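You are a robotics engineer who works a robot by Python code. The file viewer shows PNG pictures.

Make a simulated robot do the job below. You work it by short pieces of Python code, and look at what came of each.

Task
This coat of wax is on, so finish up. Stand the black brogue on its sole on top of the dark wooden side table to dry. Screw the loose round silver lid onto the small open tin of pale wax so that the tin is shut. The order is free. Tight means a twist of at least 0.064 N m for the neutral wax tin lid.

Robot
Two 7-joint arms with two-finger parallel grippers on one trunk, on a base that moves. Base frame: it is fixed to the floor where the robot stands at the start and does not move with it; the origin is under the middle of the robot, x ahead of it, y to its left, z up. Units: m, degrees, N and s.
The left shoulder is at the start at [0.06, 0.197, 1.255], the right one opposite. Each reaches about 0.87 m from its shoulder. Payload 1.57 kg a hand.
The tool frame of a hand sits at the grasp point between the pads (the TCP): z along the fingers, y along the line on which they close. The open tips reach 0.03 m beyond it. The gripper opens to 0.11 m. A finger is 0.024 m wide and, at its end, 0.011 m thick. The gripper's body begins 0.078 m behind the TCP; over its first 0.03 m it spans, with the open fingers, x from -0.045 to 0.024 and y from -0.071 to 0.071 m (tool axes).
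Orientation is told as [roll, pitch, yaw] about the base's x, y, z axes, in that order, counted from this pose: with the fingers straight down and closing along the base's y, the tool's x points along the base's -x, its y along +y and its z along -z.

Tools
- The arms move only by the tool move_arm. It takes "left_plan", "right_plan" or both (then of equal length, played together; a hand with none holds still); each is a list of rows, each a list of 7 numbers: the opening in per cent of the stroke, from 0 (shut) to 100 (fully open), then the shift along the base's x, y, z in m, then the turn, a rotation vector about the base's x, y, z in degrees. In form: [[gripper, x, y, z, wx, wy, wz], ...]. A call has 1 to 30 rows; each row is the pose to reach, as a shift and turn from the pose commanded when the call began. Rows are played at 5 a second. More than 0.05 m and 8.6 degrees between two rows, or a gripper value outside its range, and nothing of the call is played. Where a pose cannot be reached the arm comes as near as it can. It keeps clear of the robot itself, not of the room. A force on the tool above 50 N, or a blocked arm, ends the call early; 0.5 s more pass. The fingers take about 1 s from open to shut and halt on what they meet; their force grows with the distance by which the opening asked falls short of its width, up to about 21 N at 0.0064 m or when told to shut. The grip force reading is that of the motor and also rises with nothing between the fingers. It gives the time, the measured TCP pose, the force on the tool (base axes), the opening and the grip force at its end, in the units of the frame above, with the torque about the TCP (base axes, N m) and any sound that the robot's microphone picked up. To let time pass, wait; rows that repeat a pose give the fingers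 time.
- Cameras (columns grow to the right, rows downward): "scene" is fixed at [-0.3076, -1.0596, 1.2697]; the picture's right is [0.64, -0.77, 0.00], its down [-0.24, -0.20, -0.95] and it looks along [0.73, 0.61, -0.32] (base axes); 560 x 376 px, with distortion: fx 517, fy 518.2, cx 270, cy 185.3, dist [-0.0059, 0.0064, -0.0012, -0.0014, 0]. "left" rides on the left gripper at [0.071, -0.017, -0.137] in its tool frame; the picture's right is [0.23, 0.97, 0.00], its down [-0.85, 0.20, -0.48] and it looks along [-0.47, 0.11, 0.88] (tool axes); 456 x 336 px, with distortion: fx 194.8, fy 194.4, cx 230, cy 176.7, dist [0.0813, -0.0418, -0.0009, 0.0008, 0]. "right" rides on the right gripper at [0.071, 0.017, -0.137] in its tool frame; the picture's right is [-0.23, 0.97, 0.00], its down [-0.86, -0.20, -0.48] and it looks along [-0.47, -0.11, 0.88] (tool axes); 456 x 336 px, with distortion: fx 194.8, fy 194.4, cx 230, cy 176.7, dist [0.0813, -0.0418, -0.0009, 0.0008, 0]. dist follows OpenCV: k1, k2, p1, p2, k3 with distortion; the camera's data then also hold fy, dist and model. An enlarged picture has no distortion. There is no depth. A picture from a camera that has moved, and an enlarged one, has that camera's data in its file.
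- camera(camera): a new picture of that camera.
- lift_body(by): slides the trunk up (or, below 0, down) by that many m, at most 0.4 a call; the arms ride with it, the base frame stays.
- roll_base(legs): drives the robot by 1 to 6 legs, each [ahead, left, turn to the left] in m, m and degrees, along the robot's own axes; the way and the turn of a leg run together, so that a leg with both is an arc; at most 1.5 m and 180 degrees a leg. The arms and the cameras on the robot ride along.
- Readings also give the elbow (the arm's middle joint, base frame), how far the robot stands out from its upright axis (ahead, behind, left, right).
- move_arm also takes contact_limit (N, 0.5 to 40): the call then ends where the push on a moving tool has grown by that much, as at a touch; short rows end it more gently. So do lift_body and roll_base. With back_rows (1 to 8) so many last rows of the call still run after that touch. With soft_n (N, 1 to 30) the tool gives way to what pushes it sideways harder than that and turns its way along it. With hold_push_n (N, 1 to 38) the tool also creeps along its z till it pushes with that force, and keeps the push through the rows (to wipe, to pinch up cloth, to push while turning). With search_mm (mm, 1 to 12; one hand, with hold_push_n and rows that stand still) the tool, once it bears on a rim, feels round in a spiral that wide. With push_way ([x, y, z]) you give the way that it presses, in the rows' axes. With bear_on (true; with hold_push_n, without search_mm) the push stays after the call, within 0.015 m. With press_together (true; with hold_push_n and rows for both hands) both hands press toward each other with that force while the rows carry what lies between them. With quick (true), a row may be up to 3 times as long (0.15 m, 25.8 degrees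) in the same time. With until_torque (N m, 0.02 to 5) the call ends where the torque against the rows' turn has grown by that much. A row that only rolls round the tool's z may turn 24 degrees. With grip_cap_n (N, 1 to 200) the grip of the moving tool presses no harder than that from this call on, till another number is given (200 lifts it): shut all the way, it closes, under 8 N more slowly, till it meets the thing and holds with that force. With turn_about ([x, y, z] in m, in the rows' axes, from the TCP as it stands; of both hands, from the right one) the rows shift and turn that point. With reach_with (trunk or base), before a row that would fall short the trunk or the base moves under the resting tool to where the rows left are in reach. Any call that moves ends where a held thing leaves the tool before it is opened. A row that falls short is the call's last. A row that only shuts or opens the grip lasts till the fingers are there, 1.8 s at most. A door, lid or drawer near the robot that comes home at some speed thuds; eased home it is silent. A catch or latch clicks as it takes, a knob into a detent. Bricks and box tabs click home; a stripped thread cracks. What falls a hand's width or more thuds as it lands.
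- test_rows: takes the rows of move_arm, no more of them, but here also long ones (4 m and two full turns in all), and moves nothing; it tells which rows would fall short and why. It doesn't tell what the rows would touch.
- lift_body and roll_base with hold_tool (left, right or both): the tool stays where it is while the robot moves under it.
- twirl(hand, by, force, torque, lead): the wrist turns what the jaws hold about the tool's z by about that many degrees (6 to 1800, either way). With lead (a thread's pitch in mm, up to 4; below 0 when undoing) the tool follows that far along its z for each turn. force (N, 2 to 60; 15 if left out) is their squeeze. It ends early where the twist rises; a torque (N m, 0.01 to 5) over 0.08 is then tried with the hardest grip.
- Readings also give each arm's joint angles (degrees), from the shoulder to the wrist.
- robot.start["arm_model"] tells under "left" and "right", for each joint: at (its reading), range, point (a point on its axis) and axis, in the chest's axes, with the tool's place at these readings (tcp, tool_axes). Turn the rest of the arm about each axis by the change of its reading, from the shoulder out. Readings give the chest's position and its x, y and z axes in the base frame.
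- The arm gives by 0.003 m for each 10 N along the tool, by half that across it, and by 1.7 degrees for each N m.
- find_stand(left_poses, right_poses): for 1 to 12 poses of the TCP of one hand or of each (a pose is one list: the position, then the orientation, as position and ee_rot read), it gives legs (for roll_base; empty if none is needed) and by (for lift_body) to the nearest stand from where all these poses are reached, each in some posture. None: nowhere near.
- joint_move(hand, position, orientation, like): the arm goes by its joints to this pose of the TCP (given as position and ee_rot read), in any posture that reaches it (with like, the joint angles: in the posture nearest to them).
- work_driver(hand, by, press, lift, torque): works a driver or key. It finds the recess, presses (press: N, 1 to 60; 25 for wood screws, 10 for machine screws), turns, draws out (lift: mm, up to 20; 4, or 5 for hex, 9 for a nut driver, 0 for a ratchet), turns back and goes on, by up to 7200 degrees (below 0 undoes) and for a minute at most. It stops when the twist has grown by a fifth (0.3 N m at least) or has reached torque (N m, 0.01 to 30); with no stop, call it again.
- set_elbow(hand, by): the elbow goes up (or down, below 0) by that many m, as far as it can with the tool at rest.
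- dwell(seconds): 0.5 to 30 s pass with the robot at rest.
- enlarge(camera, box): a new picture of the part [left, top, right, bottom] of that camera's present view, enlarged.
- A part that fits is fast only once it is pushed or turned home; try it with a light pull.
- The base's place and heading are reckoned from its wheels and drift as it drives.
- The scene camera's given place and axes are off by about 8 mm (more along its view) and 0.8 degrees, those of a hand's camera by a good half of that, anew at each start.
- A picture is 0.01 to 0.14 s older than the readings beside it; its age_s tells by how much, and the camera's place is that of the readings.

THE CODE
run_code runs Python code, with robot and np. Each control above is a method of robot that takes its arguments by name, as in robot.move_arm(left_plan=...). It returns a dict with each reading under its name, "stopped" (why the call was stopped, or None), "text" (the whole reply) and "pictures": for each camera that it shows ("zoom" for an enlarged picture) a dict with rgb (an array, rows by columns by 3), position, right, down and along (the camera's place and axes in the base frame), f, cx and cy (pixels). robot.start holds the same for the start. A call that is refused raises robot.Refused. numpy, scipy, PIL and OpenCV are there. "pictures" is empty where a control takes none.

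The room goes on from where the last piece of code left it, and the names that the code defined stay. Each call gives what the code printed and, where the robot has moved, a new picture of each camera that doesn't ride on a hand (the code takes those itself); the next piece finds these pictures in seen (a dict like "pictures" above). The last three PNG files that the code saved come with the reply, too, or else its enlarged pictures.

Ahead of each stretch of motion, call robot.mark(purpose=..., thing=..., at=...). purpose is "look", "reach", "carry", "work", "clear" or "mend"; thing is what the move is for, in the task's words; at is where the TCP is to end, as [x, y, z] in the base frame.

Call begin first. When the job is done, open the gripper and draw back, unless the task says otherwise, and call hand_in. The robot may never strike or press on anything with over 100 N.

Request:
begin()

```text
The code runs in /workdir/runs/start0.
time: 0.0
left_position: [0.3994, 0.3894, 1.09]
left_ee_rot: [-0.1, 0.1, 0.1]
left_contact_force: [0.5, -0.2, -0.5]
left_wrist_torque: [0.02, -0.01, 0.03]
left_width: 0.1098
left_grasp_force: 0.1
left_joint angles: [30.2, 21.3, 0.6, 114.3, -0.3, 44.3, -29.4]
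left_elbow: [0.1866, 0.2706, 1.5335]
right_position: [0.4421, -0.3145, 1.1839]
right_ee_rot: [-0.1, 0.1, 0.0]
right_contact_force: [0.4, -0.6, -0.3]
right_wrist_torque: [0.01, -0.01, -0.01]
right_width: 0.1096
right_grasp_force: 0.1
right_joint angles: [4.1, 14.5, -15.6, 105.1, 4.5, 60.9, -21.3]
right_elbow: [0.1694, -0.2158, 1.546]
trunk travel left (down, up): [-0.75, 0.24]
robot x, y, heading: [-0.0014, 0.0018, 0.2]
stands out: [0.491, 0.324, 0.461, 0.387]
chest position: [0.0024, -0.0007, 1.2531]
chest axes: [[1.0, 0.0, -0.0019], [0.0, 1.0, -0.0003], [0.0019, 0.0003, 1.0]]
at 0 s; pictures: scene
```

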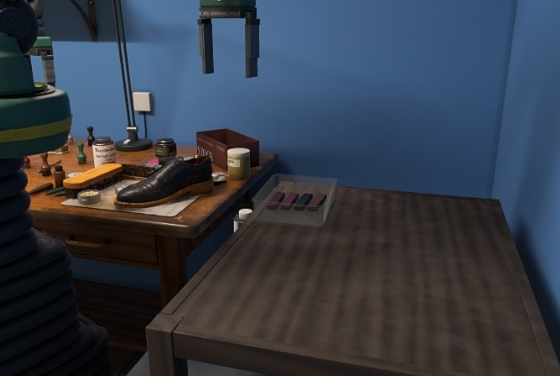

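```python
from PIL import Image
import cv2
def save(p,name,scale=1):
    im=Image.fromarray(p['rgb'])
    if scale!=1: im=im.resize((int(im.width*scale),int(im.height*scale)),Image.LANCZOS)
    im.save(name)
print(robot.start.keys())
print(robot.start['arm_model'])
L=robot.camera(camera='left'); R=robot.camera(camera='right')
print(L['text'])
pl=L['pictures']['left']; pr=R['pictures']['right']
for p in (pl,pr,robot.start['pictures']['scene']): print({k:v for k,v in p.items() if k!='rgb'})
save(pl,'l.png',2); save(pr,'r.png',2)
z=robot.enlarge(camera='scene',box=[20,110,280,260])
save(z['pictures']['zoom'],'z.png')
print({k:v for k,v in z['pictures']['zoom'].items() if k!='rgb'}, z['pictures']['zoom']['rgb'].shape)
```

```text
dict_keys(['stopped', 'text', 'time', 'left_position', 'left_ee_rot', 'left_contact_force', 'left_wrist_torque', 'left_width', 'left_grasp_force', 'left_joint angles', 'left_elbow', 'right_position', 'right_ee_rot', 'right_contact_force', 'right_wrist_torque', 'right_width', 'right_grasp_force', 'right_joint angles', 'right_elbow', 'trunk travel left (down, up)', 'robot x, y, heading', 'stands out', 'chest position', 'chest axes', 'pictures', 'arm_model'])
{'left': {'at': [30.23, 21.34, 0.64, 114.29, -0.3, 44.32, -29.42], 'range': [[-129.0, 129.0], [-18.0, 155.0], [-147.0, 147.0], [2.0, 147.0], [-164.0, 164.0], [-115.0, 115.0], [-172.0, 172.0]], 'point': [[0.0578, 0.1968, -0.0989], [0.0576, 0.1968, 0.0011], [0.0868, 0.2138, 0.088], [0.1835, 0.2699, 0.2778], [0.2659, 0.3165, 0.232], [0.3944, 0.3888, 0.0819], [0.3946, 0.3888, 0.0119]], 'axis': [[-0.0019, -0.0003, 1.0], [-0.5035, 0.864, -0.0007], [-0.3127, -0.1829, -0.9321], [-0.4944, 0.8692, -0.0047], [-0.6106, -0.3434, 0.7136], [-0.4911, 0.8711, -0.001], [-0.0028, -0.0004, 1.0]], 'slides': [False, False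, False, False, False, False, False], 'tcp': [0.3951, 0.3889, -0.1611], 'tool_axes': [[-1.0, 0.0, -0.0028], [0.0, 1.0, 0.0004], [0.0028, 0.0004, -1.0]]}, 'right': {'at': [4.06, 14.52, -15.6, 105.09, 4.49, 60.93, -21.35], 'range': [[-129.0, 129.0], [-18.0, 155.0], [-147.0, 147.0], [2.0, 147.0], [-164.0, 164.0], [-115.0, 115.0], [-172.0, 172.0]], 'point': [[0.0578, -0.1976, -0.099], [0.0576, -0.1976, 0.001], [0.0807, -0.1993, 0.0913], [0.1671, -0.2151, 0.2933], [0.2647, -0.2503, 0.2764], [0.4363, -0.3171, 0.1746], [0.4365, -0.3171, 0.1046]], 'axis': [[0.0019, 0.0003, -1.0], [0.0708, 0.9975, 0.0005], [0.2482, -0.0181, 0.9685], [0.328, 0.9423, -0.0665], [0.8154, -0.3179, -0.4838], [0.3643, 0.9313, 0.002], [0.003, 0.001, -1.0]], 'slides': [False, False, False, False, False, False, False], 'tcp': [0.437, -0.3169, -0.0684], 'tool_axes': [[-1.0, 0.0003, -0.003], [0.0003, 1.0, 0.001], [0.003, 0.001, -1.0]]}}
taken
{'position': array([0.3282, 0.3747, 1.2262]), 'right': array([-2.280e-01,  9.737e-01,  6.000e-04]), 'down': array([0.8551, 0.1999, 0.4783]), 'along': array([ 0.4656,  0.1096, -0.8782]), 'f': 194.8, 'cx': 230.0, 'cy': 176.7, 'fy': 194.4, 'dist': array([ 0.0813, -0.0418, -0.0009,  0.0008,  0.    ]), 'model': 'radial', 'age_s': 0.025}
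{'position': array([ 0.3708, -0.2992,  1.3218]), 'right': array([2.275e-01, 9.738e-01, 6.000e-04]), 'down': array([ 0.8558, -0.2003,  0.4769]), 'along': array([ 0.4645, -0.108 , -0.8789]), 'f': 194.8, 'cx': 230.0, 'cy': 176.7, 'fy': 194.4, 'dist': array([ 0.0813, -0.0418, -0.0009,  0.0008,  0.    ]), 'model': 'radial', 'age_s': 0.024}
{'position': array([-0.3076, -1.0596,  1.2697]), 'right': array([ 0.6432, -0.7657,  0.    ]), 'down': array([-0.2431, -0.2042, -0.9483]), 'along': array([ 0.7261,  0.6099, -0.3175]), 'f': 517.0, 'cx': 270.0, 'cy': 185.3, 'fy': 518.2, 'dist': array([-0.0059,  0.0064, -0.0012, -0.0014,  0.    ]), 'model': 'radial', 'age_s': 0.08}
{'position': array([-0.3076, -1.0596,  1.2697]), 'right': array([ 0.6432, -0.7657,  0.    ]), 'down': array([-0.2431, -0.2042, -0.9483]), 'along': array([ 0.7261,  0.6099, -0.3175]), 'f': 1114.1, 'cx': 538.3, 'cy': 188.1, 'age_s': 0.08} (375, 560, 3)
at 0 s; pictures: l.png, r.png, z.png
```

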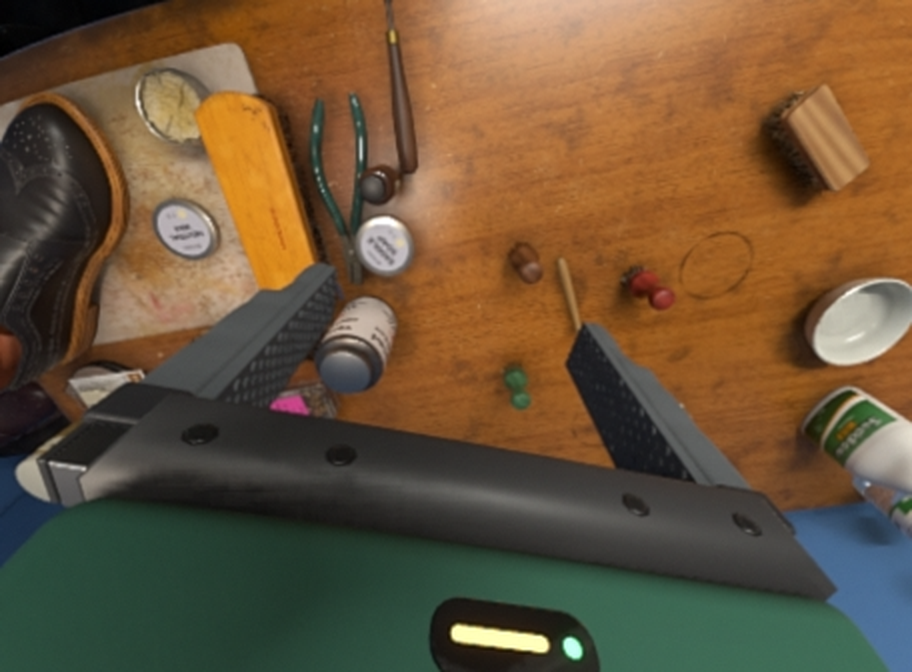

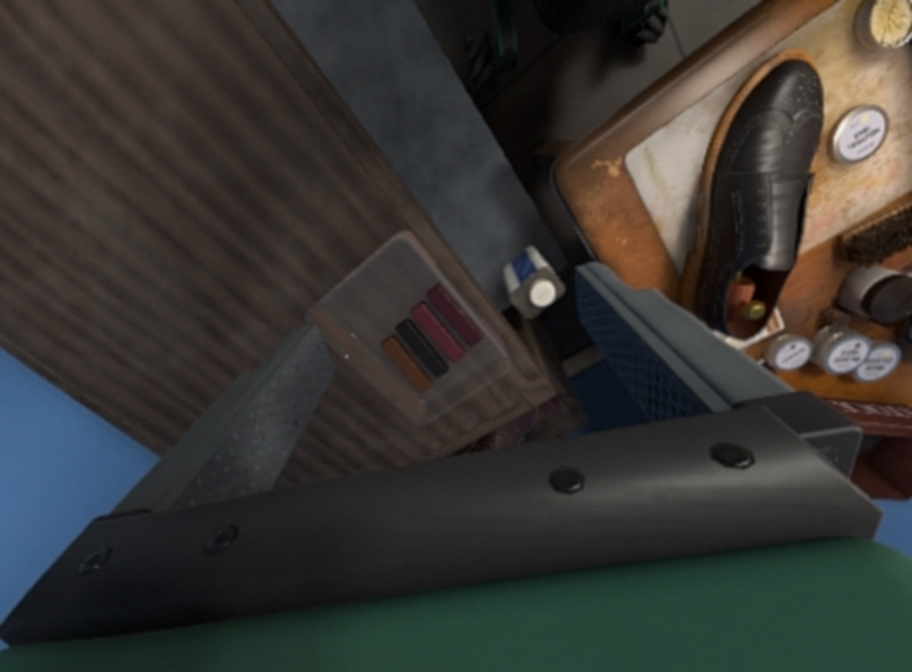

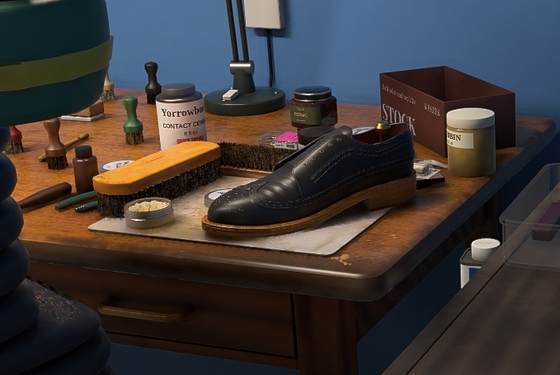

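```python
def zoom(cam,box,name=None,scale=1):
    z=robot.enlarge(camera=cam,box=box)['pictures']['zoom']
    if name: save(z,name,scale)
    return z
zs1=zoom('scene',[60,160,150,220],'zs1.png',2)
zl1=zoom('left',[40,15,150,145],'zl1.png',2)
zr1=zoom('right',[320,0,456,190],'zr1.png',2)
for z in (zs1,zl1,zr1): print({k:v for k,v in z.items() if k!='rgb'}, z['rgb'].shape)
```

```text
{'position': array([-0.3076, -1.0596,  1.2697]), 'right': array([ 0.6432, -0.7657,  0.    ]), 'down': array([-0.2431, -0.2042, -0.9483]), 'along': array([ 0.7261,  0.6099, -0.3175]), 'f': 3219.9, 'cx': 1306.6, 'cy': 157.9, 'age_s': 0.08} (375, 560, 3)
{'position': array([0.3282, 0.3747, 1.2262]), 'right': array([-2.280e-01,  9.737e-01,  6.000e-04]), 'down': array([0.8551, 0.1999, 0.4783]), 'along': array([ 0.4656,  0.1096, -0.8782]), 'f': 510.5, 'cx': 572.3, 'cy': 413.6, 'age_s': 0.025} (334, 456, 3)
{'position': array([ 0.3708, -0.2992,  1.3218]), 'right': array([2.275e-01, 9.738e-01, 6.000e-04]), 'down': array([ 0.8558, -0.2003,  0.4769]), 'along': array([ 0.4645, -0.108 , -0.8789]), 'f': 332.8, 'cx': -20.0, 'cy': 311.4, 'age_s': 0.024} (334, 456, 3)
at 0 s; pictures: zs1.png, zl1.png, zr1.png
```

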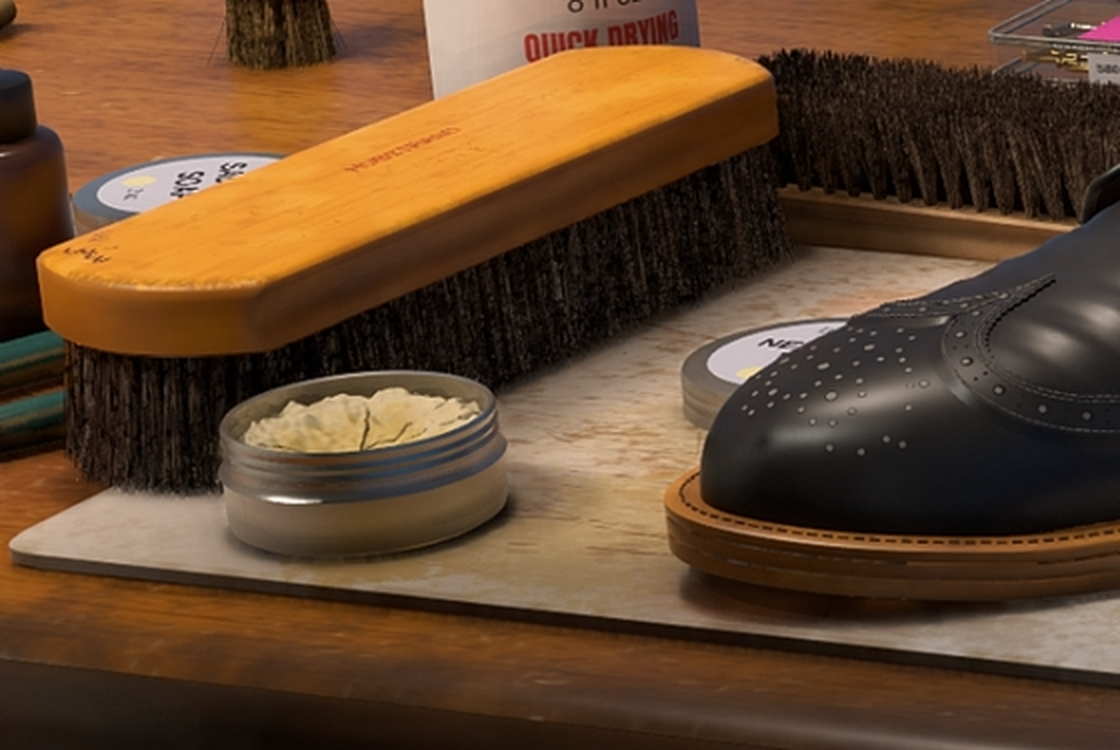

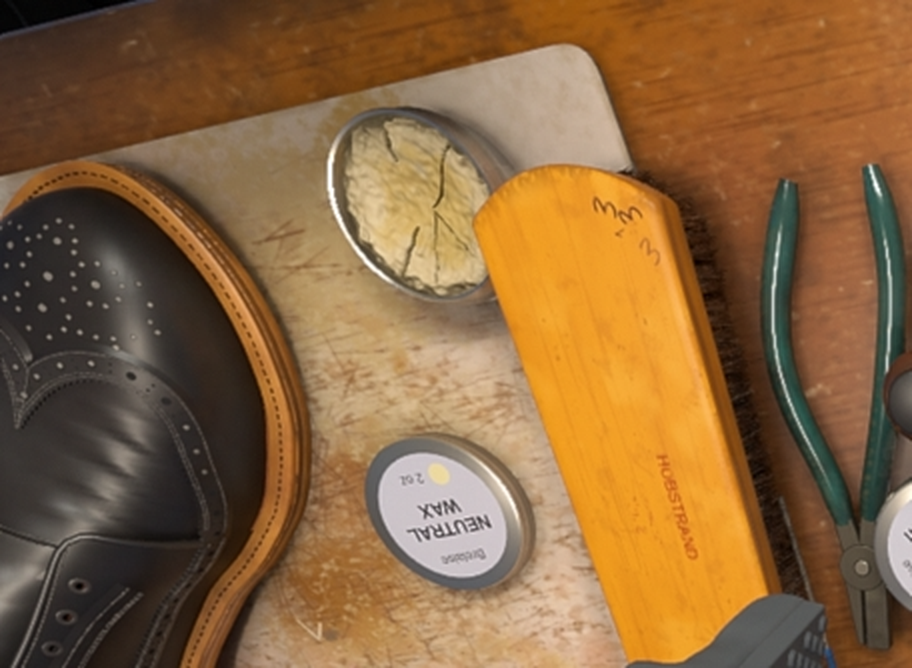

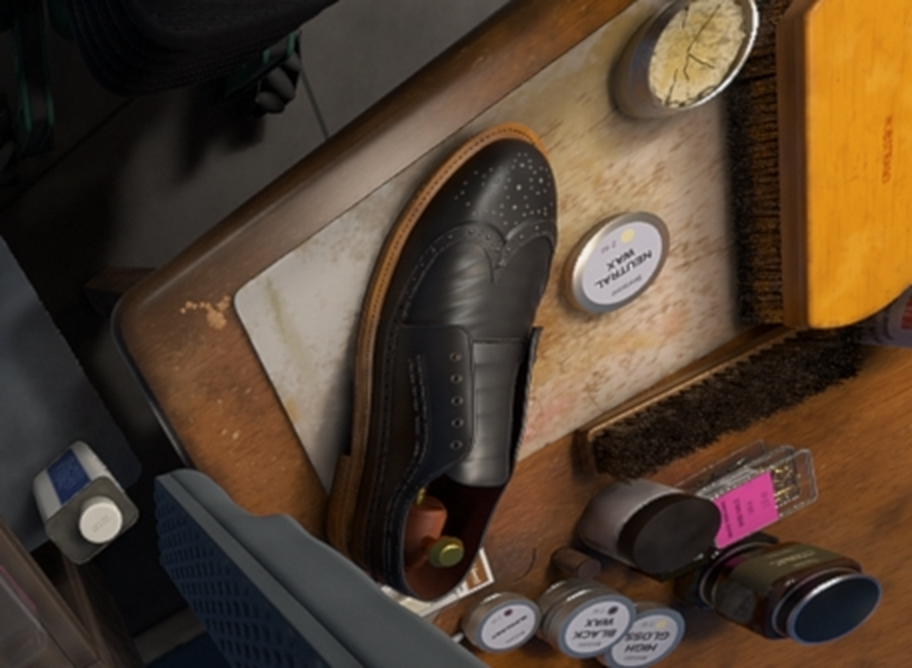

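```python
from scipy.spatial.transform import Rotation as Rot
from scipy.optimize import least_squares
def K_(p): return np.array([[p['f'],0,p['cx']],[0,p.get('fy',p['f']),p['cy']],[0,0,1.]])
def Rc(p):
    M=np.array([p['right'],p['down'],p['along']],float); U,_,V=np.linalg.svd(M); return U@V
def ray(p,u,v):
    d=p.get('dist')
    if d is not None:
        xy=cv2.undistortPointsIter(np.array([[[u,v]]],float),K_(p),np.array(d,float),None,None,(cv2.TERM_CRITERIA_COUNT|cv2.TERM_CRITERIA_EPS,100,1e-10))[0,0]
    else: xy=[(u-p['cx'])/p['f'],(v-p['cy'])/p['f']]
    r=Rc(p).T@np.array([xy[0],xy[1],1.]); return np.array(p['position'],float), r/np.linalg.norm(r)
def proj(p,X):
    X=np.atleast_2d(np.array(X,float)); Xc=(X-p['position'])@Rc(p).T
    d=p.get('dist'); d=np.zeros(5) if d is None else np.array(d,float)
    return cv2.projectPoints(Xc,np.zeros(3),np.zeros(3),K_(p),d)[0][:,0]
def onz(p,u,v,z):
    o,r=ray(p,u,v); return o+r*(z-o[2])/r[2]
def tri(*obs):
    A=np.zeros((3,3));b=np.zeros(3);rs=[]
    for p,u,v in obs:
        o,r=ray(p,u,v); P=np.eye(3)-np.outer(r,r);A+=P;b+=P@o;rs.append((o,P))
    X=np.linalg.solve(A,b); return X,[round(float(np.linalg.norm(P@(X-o))),4) for o,P in rs]
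np.set_printoptions(precision=4,suppress=True)
h=lambda u,v:((u+.5)/2-.5,(v+.5)/2-.5)
print('lid top',tri((zl1,*h(437,513)),(zr1,*h(622,263))))
print('lid dot',tri((zl1,*h(439,473)),(zr1,*h(627,236)),(zs1,*h(745,372))))
print('tin rim',tri((zl1,*h(412,203)),(zr1,*h(698,45)),(zs1,*h(358,415))))
print('mat corner L',tri((zl1,*h(585,45)),(zs1,*h(8,548))))
zs=z0=zoom('scene',[20,110,280,260])
print('mat corner R',tri((zr1,*h(234,297)),(zs,331,256)))
print('knob',tri((zr1,*h(446,551)),(zs,383,126)))
zs2=zoom('scene',[105,145,225,215],'zs2.png',2)
zs3=zoom('scene',[130,150,560,376],'zs3.png',2)
zr2=zoom('right',[330,15,430,180],'zr2.png',2)
```

```text
lid top (array([0.4706, 0.1271, 0.8213]), [0.0003, 0.0003])
lid dot (array([0.4571, 0.1264, 0.8113]), [0.0028, 0.0068, 0.0064])
tin rim (array([0.3641, 0.1322, 0.8243]), [0.0016, 0.0078, 0.0074])
mat corner L (array([0.3077, 0.1734, 0.7946]), [0.0022, 0.0022])
mat corner R (array([ 0.4398, -0.1173,  0.794 ]), [0.0047, 0.0047])
knob (array([ 0.623 , -0.0119,  0.8898]), [0.0036, 0.0036])
at 0 s; pictures: zs2.png, zs3.png, zr2.png
```

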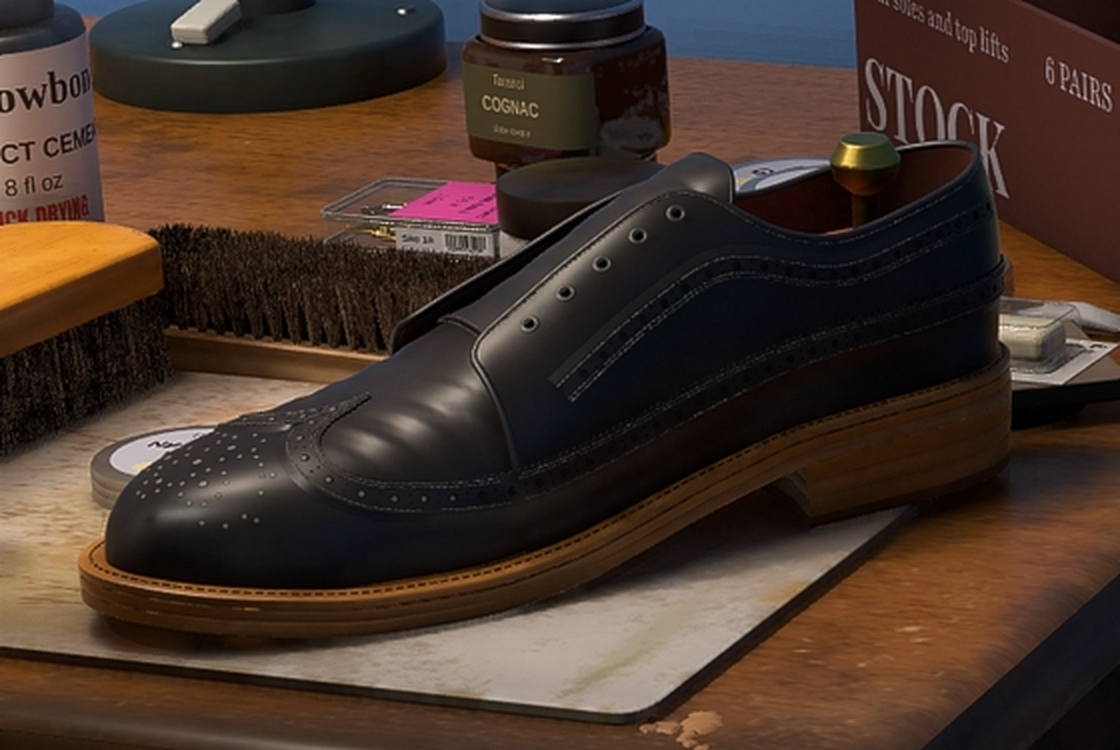

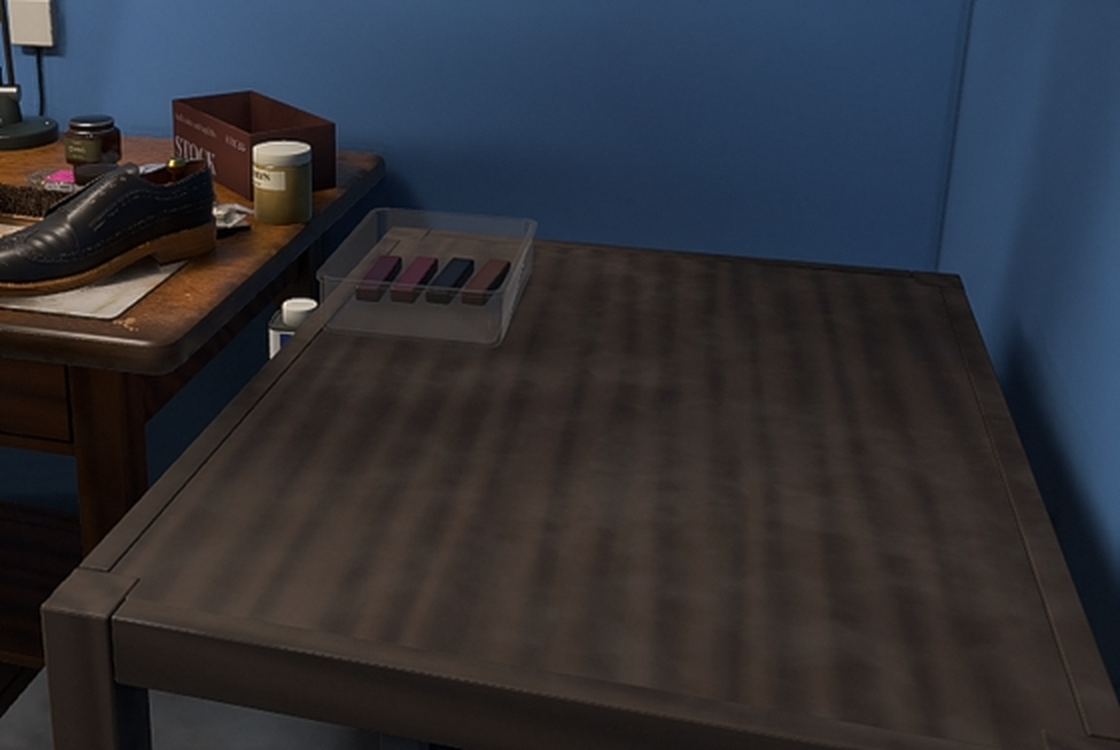

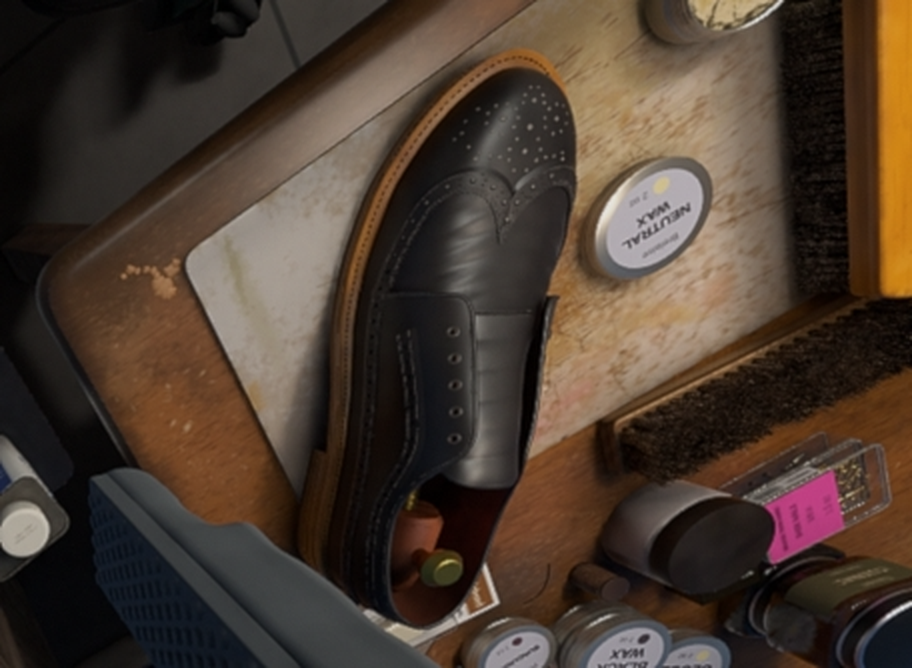

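```python
zs4=zoom('scene',[240,165,350,235],'zs4.png',2)
zr3=zoom('right',[140,100,300,230],'zr3.png',2)
zl2=zoom('left',[0,30,120,200],'zl2.png',2)
```

```text
at 0 s; pictures: zs4.png, zr3.png, zl2.png
```

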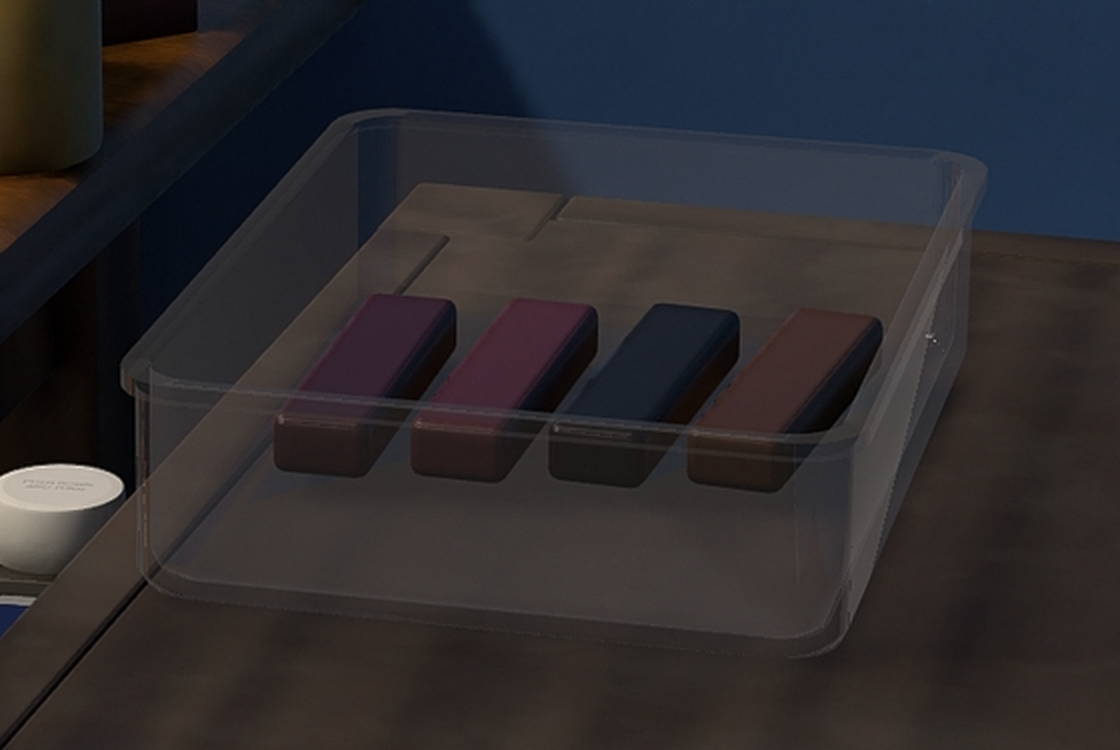

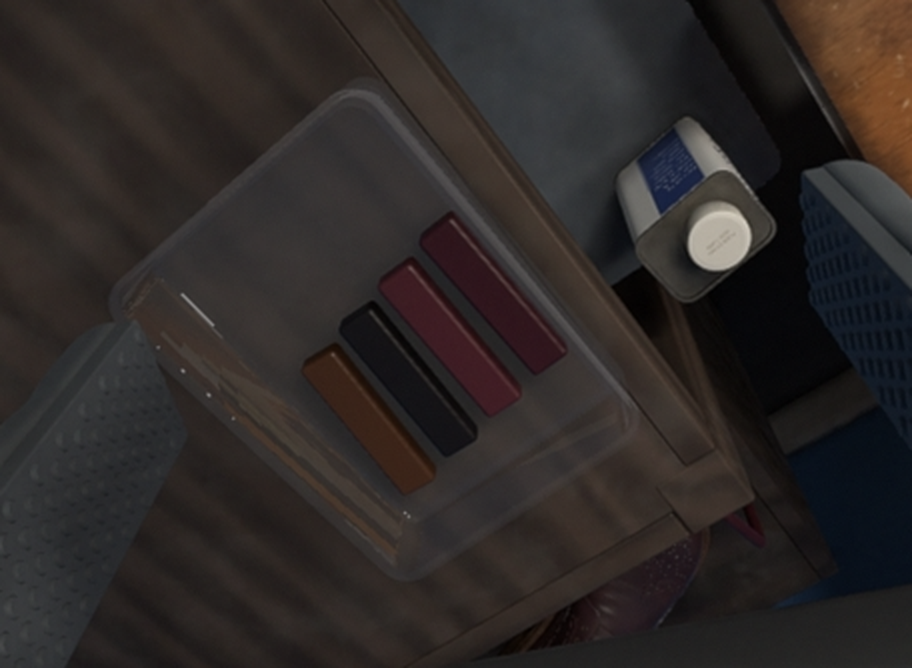

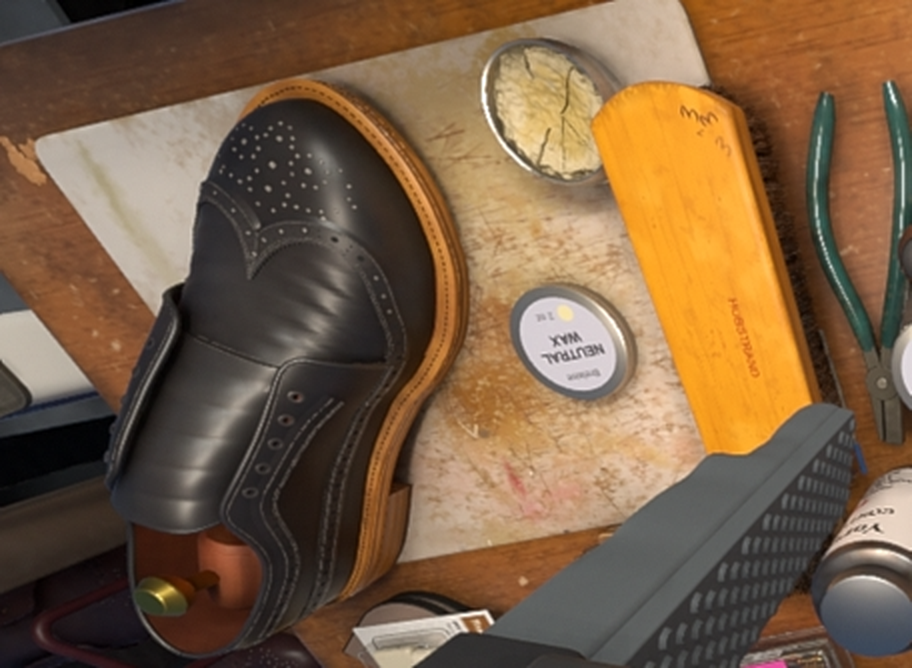

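```python
obs={
'knob':[('s',zs2,864,138),('r',zr2,442,567),('l',zl2,152,596)],
'wing':[('s',zs2,370,397),('r',zr2,500,244),('l',zl2,250,279)],
'matR':[('s',zs2,630,714),('r',zr2,186,260),('l',zl2,36,143)],
'matL':[('s',zs1,10,546),('l',zl1,583,46)],
'e1':[('s',zs2,530,323),('r',zr2,453,331)],
'e3':[('s',zs2,601,263),('r',zr2,455,385)],
'e5':[('s',zs2,675,213),('r',zr2,454,438)],
'lid':[('l',zl1,437,513),('r',zr2,654,217)],
'dot':[('l',zl1,439,473),('r',zr2,661,185)],
'tin':[('l',zl1,412,203),('r',zr1,698,45),('s',zs1,358,414)],
'b1n':[('s',zs4,320,423),('r',zr3,437,223)],
'b1f':[('s',zs4,414,297),('r',zr3,552,364)],
'b4n':[('s',zs4,733,436),('r',zr3,320,356)],
'b4f':[('s',zs4,840,313),('r',zr3,422,484)],
'tc':[('s',zs4,418,184),('r',zr3,752,497)],
'cap':[('s',zs4,60,486),('r',zr3,720,240)],
'tg':[('s',zs4,446,238),('r',zr3,685,463)],
}
def adj(p,x):
    q=dict(p); Rm=Rot.from_rotvec(x[3:]).as_matrix(); M=Rc(p)
    q['position']=np.array(p['position'])+x[:3]
    q['right'],q['down'],q['along']=[Rm@M[i] for i in range(3)]
    return q
names=list(obs)
X0=np.array([tri(*[(p,*h(u,v)) for c,p,u,v in obs[n]])[0] for n in names])
ci={'s':0,'l':1,'r':2}
def res(x):
    cs=x[:18].reshape(3,6); X=x[18:].reshape(-1,3); r=[]
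    for i,n in enumerate(names):
        for c,p,u,v in obs[n]:
            r+=list((proj(adj(p,cs[ci[c]]),X[i])[0]-h(u,v))/1.0)
    r+=list(cs[0,:3]/0.007)+list(cs[0,3:]/np.radians(.55))
    for k in (1,2): r+=list(cs[k,:3]/0.003)+list(cs[k,3:]/np.radians(.3))
    return np.array(r)
s=least_squares(res,np.r_[np.zeros(18),X0.ravel()])
cs=s.x[:18].reshape(3,6); X=s.x[18:].reshape(-1,3)
print(cs[:,:3],np.degrees(cs[:,3:]), np.sqrt(np.mean(s.fun**2)))
for n,x in zip(names,X): print(n,x)
def top(p,z,x0,x1,y0,y1,ppm,grid=0.05):
    H=int((x1-x0)*ppm);W=int((y1-y0)*ppm)
    xs=x1-np.arange(H)/ppm; ys=y1-np.arange(W)/ppm
    XX,YY=np.meshgrid(xs,ys,indexing='ij'); P=np.c_[XX.ravel(),YY.ravel(),np.full(XX.size,z)]
    Xc=(P-p['position'])@Rc(p).T
    a=Xc[:,0]/Xc[:,2];b=Xc[:,1]/Xc[:,2]; r2=a*a+b*b
    d=p.get('dist'); d=np.zeros(5) if d is None else d
    k=1+d[0]*r2+d[1]*r2**2
    u=(a*k+2*d[2]*a*b+d[3]*(r2+2*a*a))*p['f']+p['cx']; v=(b*k+d[2]*(r2+2*b*b)+2*d[3]*a*b)*p.get('fy',p['f'])+p['cy']
    bad=(Xc[:,2]<=0)|((r2>2.5)&(d[0]!=0)); u[bad]=-10
    im=cv2.remap(p['rgb'],u.reshape(H,W).astype('f4'),v.reshape(H,W).astype('f4'),cv2.INTER_CUBIC)
    if grid:
        for gx in np.arange(np.ceil(x0/grid)*grid,x1,grid):
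            r=int(round((x1-gx)*ppm)); im[r:r+1,::4]=(0,255,255); cv2.putText(im,'%.2f'%gx,(2,r-2),0,.4,(255,255,0),1)
        for gy in np.arange(np.ceil(y0/grid)*grid,y1,grid):
            c=int(round((y1-gy)*ppm)); im[::4,c:c+1]=(0,255,255); cv2.putText(im,'%.2f'%gy,(c+2,12),0,.4,(255,255,0),1)
    return im
ztab=X[names.index('tc')][2]
Image.fromarray(top(adj(robot.start['pictures']['scene'],cs[0]),ztab,-0.3,1.0,-1.2,0.1,700,0.1)).save('t1.png')
Image.fromarray(top(adj(pr,cs[2]),ztab,0,1.0,-1.0,0.3,700,0.1)).save('t2.png')
```

```text
[[-0.0067 -0.0008  0.0044]
 [-0.0016 -0.0013  0.0016]
 [ 0.0029  0.0014 -0.0024]] [[ 0.3714 -0.1284 -0.023 ]
 [-0.0255 -0.2254 -0.1589]
 [-0.1458  0.1177  0.1133]] 0.5697143215957599
knob [ 0.6081 -0.025   0.9121]
wing [0.4576 0.0156 0.8626]
matR [ 0.4342 -0.1194  0.8086]
matL [0.3064 0.1776 0.8078]
e1 [ 0.4908 -0.0147  0.8818]
e3 [ 0.5141 -0.0187  0.8947]
e5 [ 0.5382 -0.0228  0.9048]
lid [0.4704 0.1239 0.8213]
dot [0.4551 0.1252 0.8198]
tin [0.3631 0.1324 0.832 ]
b1n [ 0.5156 -0.3657  0.8733]
b1f [ 0.5969 -0.3272  0.8727]
b4n [ 0.5683 -0.4392  0.8725]
b4f [ 0.6525 -0.4098  0.872 ]
tc [ 0.7112 -0.2368  0.8542]
cap [ 0.5783 -0.2297  0.8068]
tg [ 0.6812 -0.2699  0.8538]
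at 0 s; pictures: t1.png, t2.png
```

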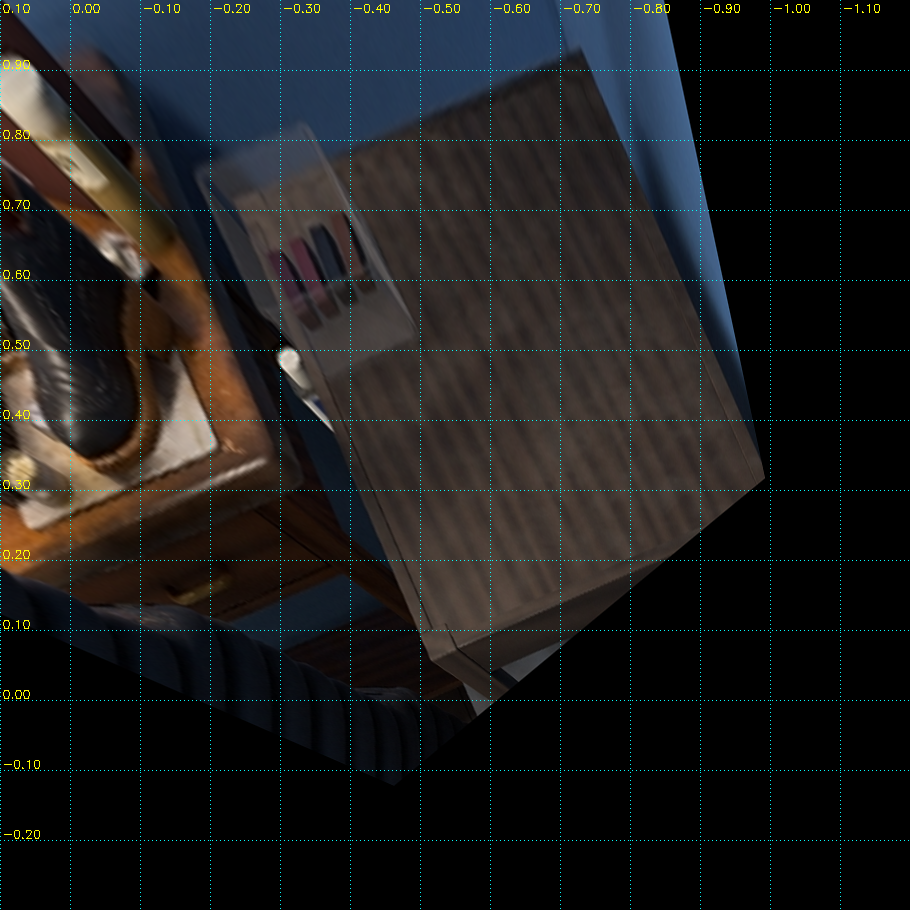

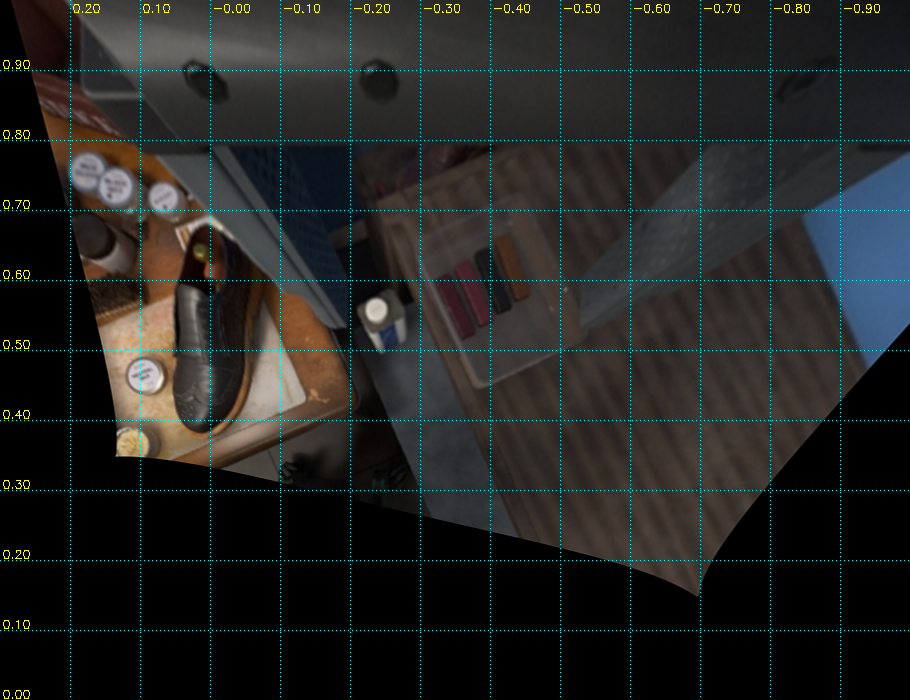

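```python
S=lambda p:adj(p,cs[0]); Lc=lambda p:adj(p,cs[1]); Rr=lambda p:adj(p,cs[2])
zl3=zoom('left',[60,25,125,75],'zl3.png',2)
zr4=zoom('right',[420,0,456,40],'zr4.png',2)
zs5=zoom('scene',[180,0,280,90],'zs5.png',2)
for uv in [(225,495),(400,430),(500,395),(650,325),(795,255),(130,490),(70,470)]:
    print('bristle base',uv,onz(S(zs1),*h(*uv),0.808))
print('brush corner', tri((S(zs1),*h(268,288)),(Lc(zl1),*h(476,218)),(Rr(zr1),*h(806,0))))
print('brush far', tri((S(zs1),*h(770,70)),(Rr(zr1),*h(806,326))))
```

```text
bristle base (225, 495) [0.3523 0.1711 0.808 ]
bristle base (400, 430) [0.3999 0.1801 0.808 ]
bristle base (500, 395) [0.4276 0.1841 0.808 ]
bristle base (650, 325) [0.4782 0.2015 0.808 ]
bristle base (795, 255) [0.5315 0.221  0.808 ]
bristle base (130, 490) [0.3409 0.1899 0.808 ]
bristle base (70, 470) [0.3395 0.2119 0.808 ]
brush corner (array([0.3596, 0.1628, 0.8535]), [0.0034, 0.0023, 0.0046])
brush far (array([0.5288, 0.2189, 0.8548]), [0.0007, 0.0007])
at 0 s; pictures: zl3.png, zr4.png, zs5.png
```

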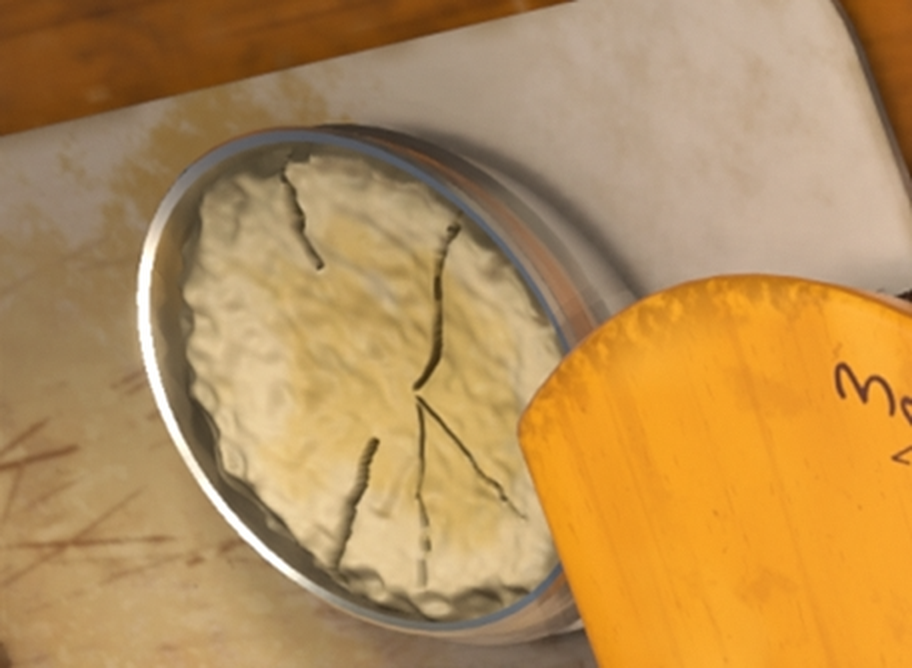

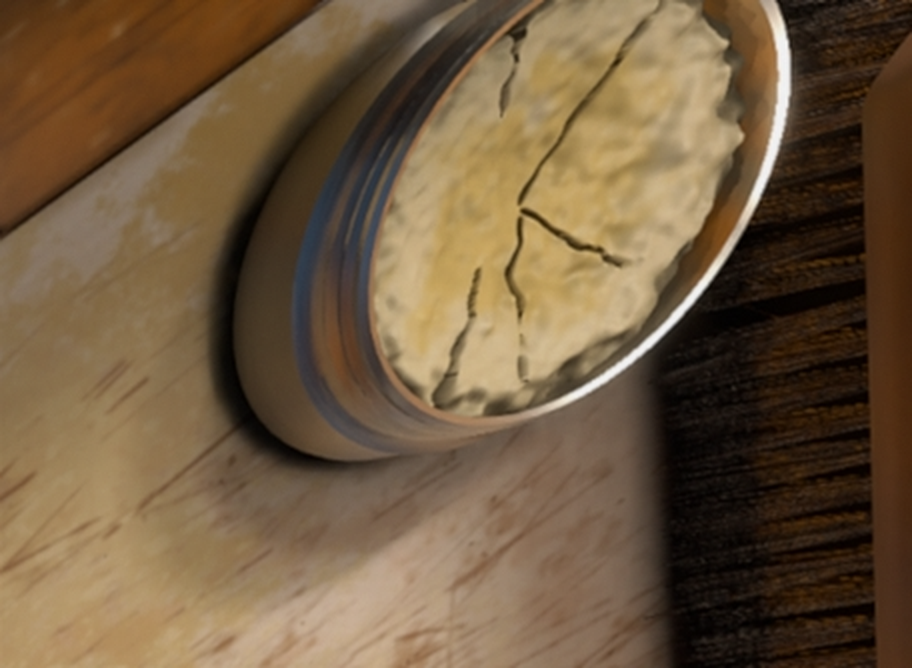

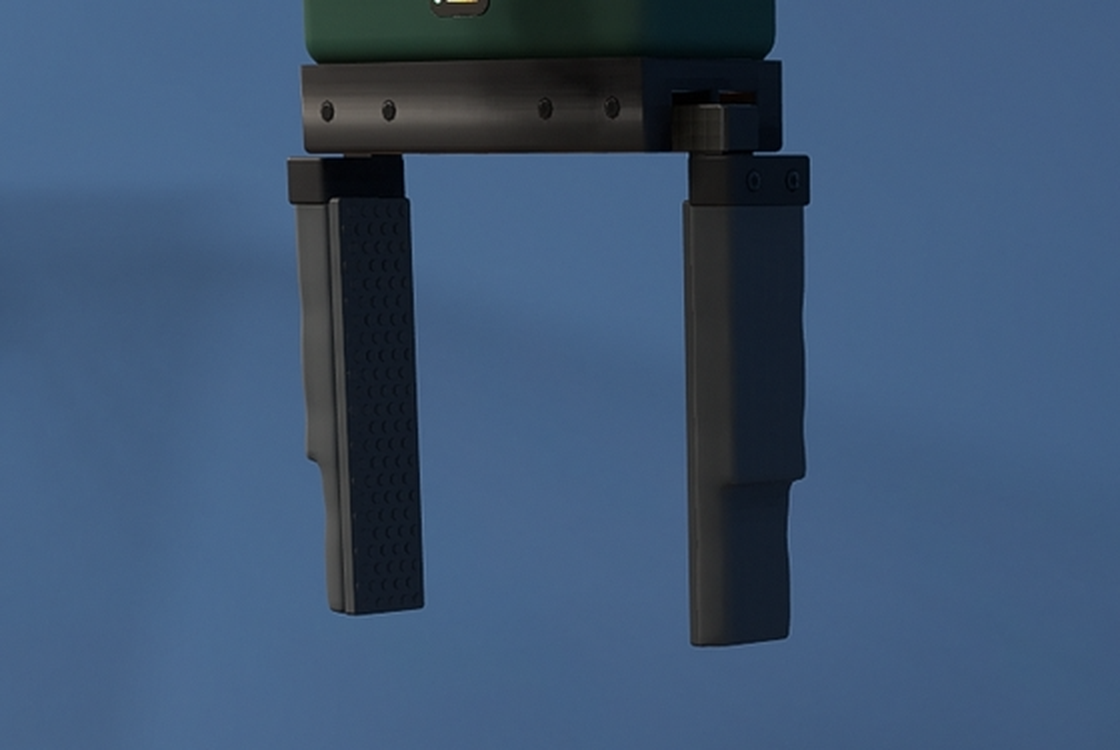

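```python
print('Lflap',tri((S(zs2),*h(397,333)),(Rr(zr2),*h(555,297)),(Lc(zl2),*h(283,364))))
print('Rflap',tri((S(zs2),*h(478,345)),(Rr(zr2),*h(466,299)),(Lc(zl2),*h(168,292))))
print('tongue',tri((S(zs2),*h(703,155)),(Rr(zr2),*h(490,488)),(Lc(zl2),*h(170,531))))
print('heeltop',tri((S(zs2),*h(962,143)),(Rr(zr2),*h(415,623)),(Lc(zl2),*h(185,655))))
# right welt curve by stereo
cs_pts=[(95,565),(150,586),(250,595),(350,594),(450,578),(550,540),(650,492),(750,447),(850,408),(950,378)]
cr_pts=np.array([(540,62),(518,57),(490,66),(460,90),(420,130),(390,168),(368,210),(352,255),(343,300),(338,350),(335,400),(333,450),(330,500),(333,545),(340,580)],float)
from scipy.interpolate import splprep,splev
tck,_=splprep(cr_pts.T,s=4); dense=np.array(splev(np.linspace(0,1,400),tck)).T
W=[]
for u,v in cs_pts:
    best=min(((tri((S(zs2),*h(u,v)),(Rr(zr2),*h(*d)))) for d in dense),key=lambda t:t[1][0]+(0 if 0.81<t[0][2]<0.86 else 1))
    W.append(best[0]); print('R welt',best)
W=np.array(W)
for u,v in [(280,88),(330,95),(380,135),(420,190),(445,250),(450,310),(435,355),(400,400),(380,450),(372,500),(360,560)]:
    z=0.83
    for k in range(5):
        P=onz(Lc(zl2),*h(u,v),z); o=np.argsort(W[:,0]); z=np.interp(P[0]-0.27*(P[1]-np.interp(P[0],W[o,0],W[o,1])),W[o,0],W[o,2])
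    print('L welt',P)
```

```text
Lflap (array([0.4864, 0.0359, 0.8749]), [0.0053, 0.0018, 0.0046])
Rflap (array([ 0.4735, -0.0094,  0.8775]), [0.0027, 0.004, 0.0061])
tongue (array([ 0.5666, -0.0044,  0.9119]), [0.0016, 0.0017, 0.0006])
heeltop (array([ 0.6459, -0.029 ,  0.904 ]), [0.0016, 0.0022, 0.0021])
R welt (array([0.3793, 0.0375, 0.8291]), [0.0, 0.0])
R welt (array([0.3828, 0.0173, 0.8267]), [0.0001, 0.0001])
R welt (array([ 0.3988, -0.005 ,  0.8248]), [0.0001, 0.0001])
R welt (array([ 0.4191, -0.0213,  0.8232]), [0.0001, 0.0001])
R welt (array([ 0.4436, -0.033 ,  0.8236]), [0.0001, 0.0001])
R welt (array([ 0.4717, -0.0417,  0.8289]), [0.0001, 0.0001])
R welt (array([ 0.503 , -0.0472,  0.8358]), [0.0001, 0.0001])
R welt (array([ 0.5381, -0.0493,  0.8404]), [0.0001, 0.0001])
R welt (array([ 0.5757, -0.0504,  0.8429]), [0.0001, 0.0001])
R welt (array([ 0.6189, -0.0463,  0.8406]), [0.0, 0.0])
L welt [0.3815 0.0157 0.8266]
L welt [0.379  0.0388 0.8291]
L welt [0.3905 0.057  0.8291]
L welt [0.4108 0.0681 0.826 ]
L welt [0.4364 0.0735 0.824 ]
L welt [0.4659 0.0707 0.8235]
L welt [0.4901 0.062  0.8269]
L welt [0.5164 0.0449 0.8332]
L welt [0.5451 0.0335 0.8384]
L welt [0.5751 0.0258 0.8415]
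L welt [0.6163 0.0112 0.8416]
at 0 s; pictures: none, as the robot has not moved
```

```python
from scipy.interpolate import CubicSpline, PchipInterpolator
R0=np.diag([-1.,1,-1])
st=dict(robot.start)
def upd(r):
    global st
    st=r; return r
def Rw(rpy): return Rot.from_euler('xyz',rpy,degrees=True)
def pose(hand): return np.array(st[hand+'_position'],float), np.array(st[hand+'_ee_rot'],float)
def path(hand,wps,g0=None,n=None,vmax=0.045,wmax=8.0,ease=True,yaw0=None):
    """wps: list of (pos, yaw, grip); fingers straight down. smooth rows from the present pose"""
    p0,e0=pose(hand)
    if yaw0 is None: yaw0=e0[2]
    if g0 is None: g0=min(100,st[hand+'_width']/0.11*100)
    Q=np.array([np.r_[p0,yaw0,g0]]+[np.r_[p,y,g] for p,y,g in wps])
    d=np.maximum(np.linalg.norm(np.diff(Q[:,:3],axis=0),axis=1)/vmax,np.abs(np.diff(Q[:,3]))/wmax)+1e-3
    s=np.r_[0,np.cumsum(d)]; f=PchipInterpolator(s,Q)
    N=n or max(2,int(np.ceil(s[-1])))
    while True:
        t=np.arange(N+1)/N
        if ease:
            a=min(0.5,2.5/N); tt=np.linspace(0,1,2001); v=np.minimum(1,np.minimum(tt,1-tt)/a+0.1); c=np.r_[0,np.cumsum((v[1:]+v[:-1])/2)]; t=np.interp(t,tt,c/c[-1])
        q=f(t*s[-1])
        if n or (np.linalg.norm(np.diff(q[:,:3],axis=0),axis=1).max()<=vmax*1.05 and np.abs(np.diff(q[:,3])).max()<=wmax*1.04): break
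        N+=1
    rows=[]
    for i,x in enumerate(q[1:]):
        k=1-t[i+1]
        rv=(Rw([e0[0]*k,e0[1]*k,x[3]])*Rw(e0).inv()).as_rotvec(degrees=True)
        rows.append([float(np.clip(x[4],0,100)),*map(float,x[:3]-p0),*map(float,rv)])
    return rows
def show(r,hand):
    print('stopped',r['stopped'],'t',r['time'])
    for k in ('position','ee_rot','contact_force','wrist_torque','width','grasp_force','joint angles','elbow'): print(' ',k,r[hand+'_'+k])
rows=path('right',[([0.50,-0.12,1.08],-8,100),([0.53,-0.007,0.985],-12.5,100)])
print(len(rows)); print(robot.test_rows(right_plan=rows)['text'])
robot.mark(purpose='reach',thing='black brogue',at=[0.53,-0.007,0.848])
r=upd(robot.move_arm(right_plan=rows)); print(r['text']); print(r['pictures'].keys())
pr2=robot.camera(camera='right')['pictures']['right']; save(pr2,'r.png',2)
zr5=zoom('right',[130,20,330,220],'zr5.png',2)
```

```text
11
every row is in reach
time: 3.5
left_position: [0.3989, 0.3903, 1.0903]
left_ee_rot: [-0.2, 0.1, 0.1]
left_contact_force: [0.0, 0.8, 0.0]
left_wrist_torque: [-0.01, 0.0, 0.01]
left_width: 0.1098
left_grasp_force: 0.1
left_joint angles: [30.2, 21.2, 0.6, 114.4, -0.3, 44.4, -29.4]
left_elbow: [0.1853, 0.2706, 1.5325]
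right_position: [0.5285, -0.0101, 0.9854]
right_ee_rot: [0.0, -0.1, -12.4]
right_contact_force: [-0.2, 0.6, 0.0]
right_wrist_torque: [-0.01, -0.02, 0.0]
right_width: 0.1096
right_grasp_force: 0.0
right_joint angles: [-26.8, 50.2, -7.4, 85.7, 8.0, 44.5, 28.7]
right_elbow: [0.2961, -0.0868, 1.4297]
right joints allow a turn about the tool's z of: [10.0, -240.0]
trunk travel left (down, up): [-0.75, 0.24]
robot x, y, heading: [-0.0014, 0.0018, 0.2]
stands out: [0.581, 0.324, 0.461, 0.297]
chest position: [0.0021, 0.0027, 1.2541]
chest axes: [[1.0, 0.0, -0.0022], [0.0, 1.0, -0.0014], [0.0022, 0.0014, 1.0]]
dict_keys([])
at 3 s; pictures: scene, r.png, zr5.png
```

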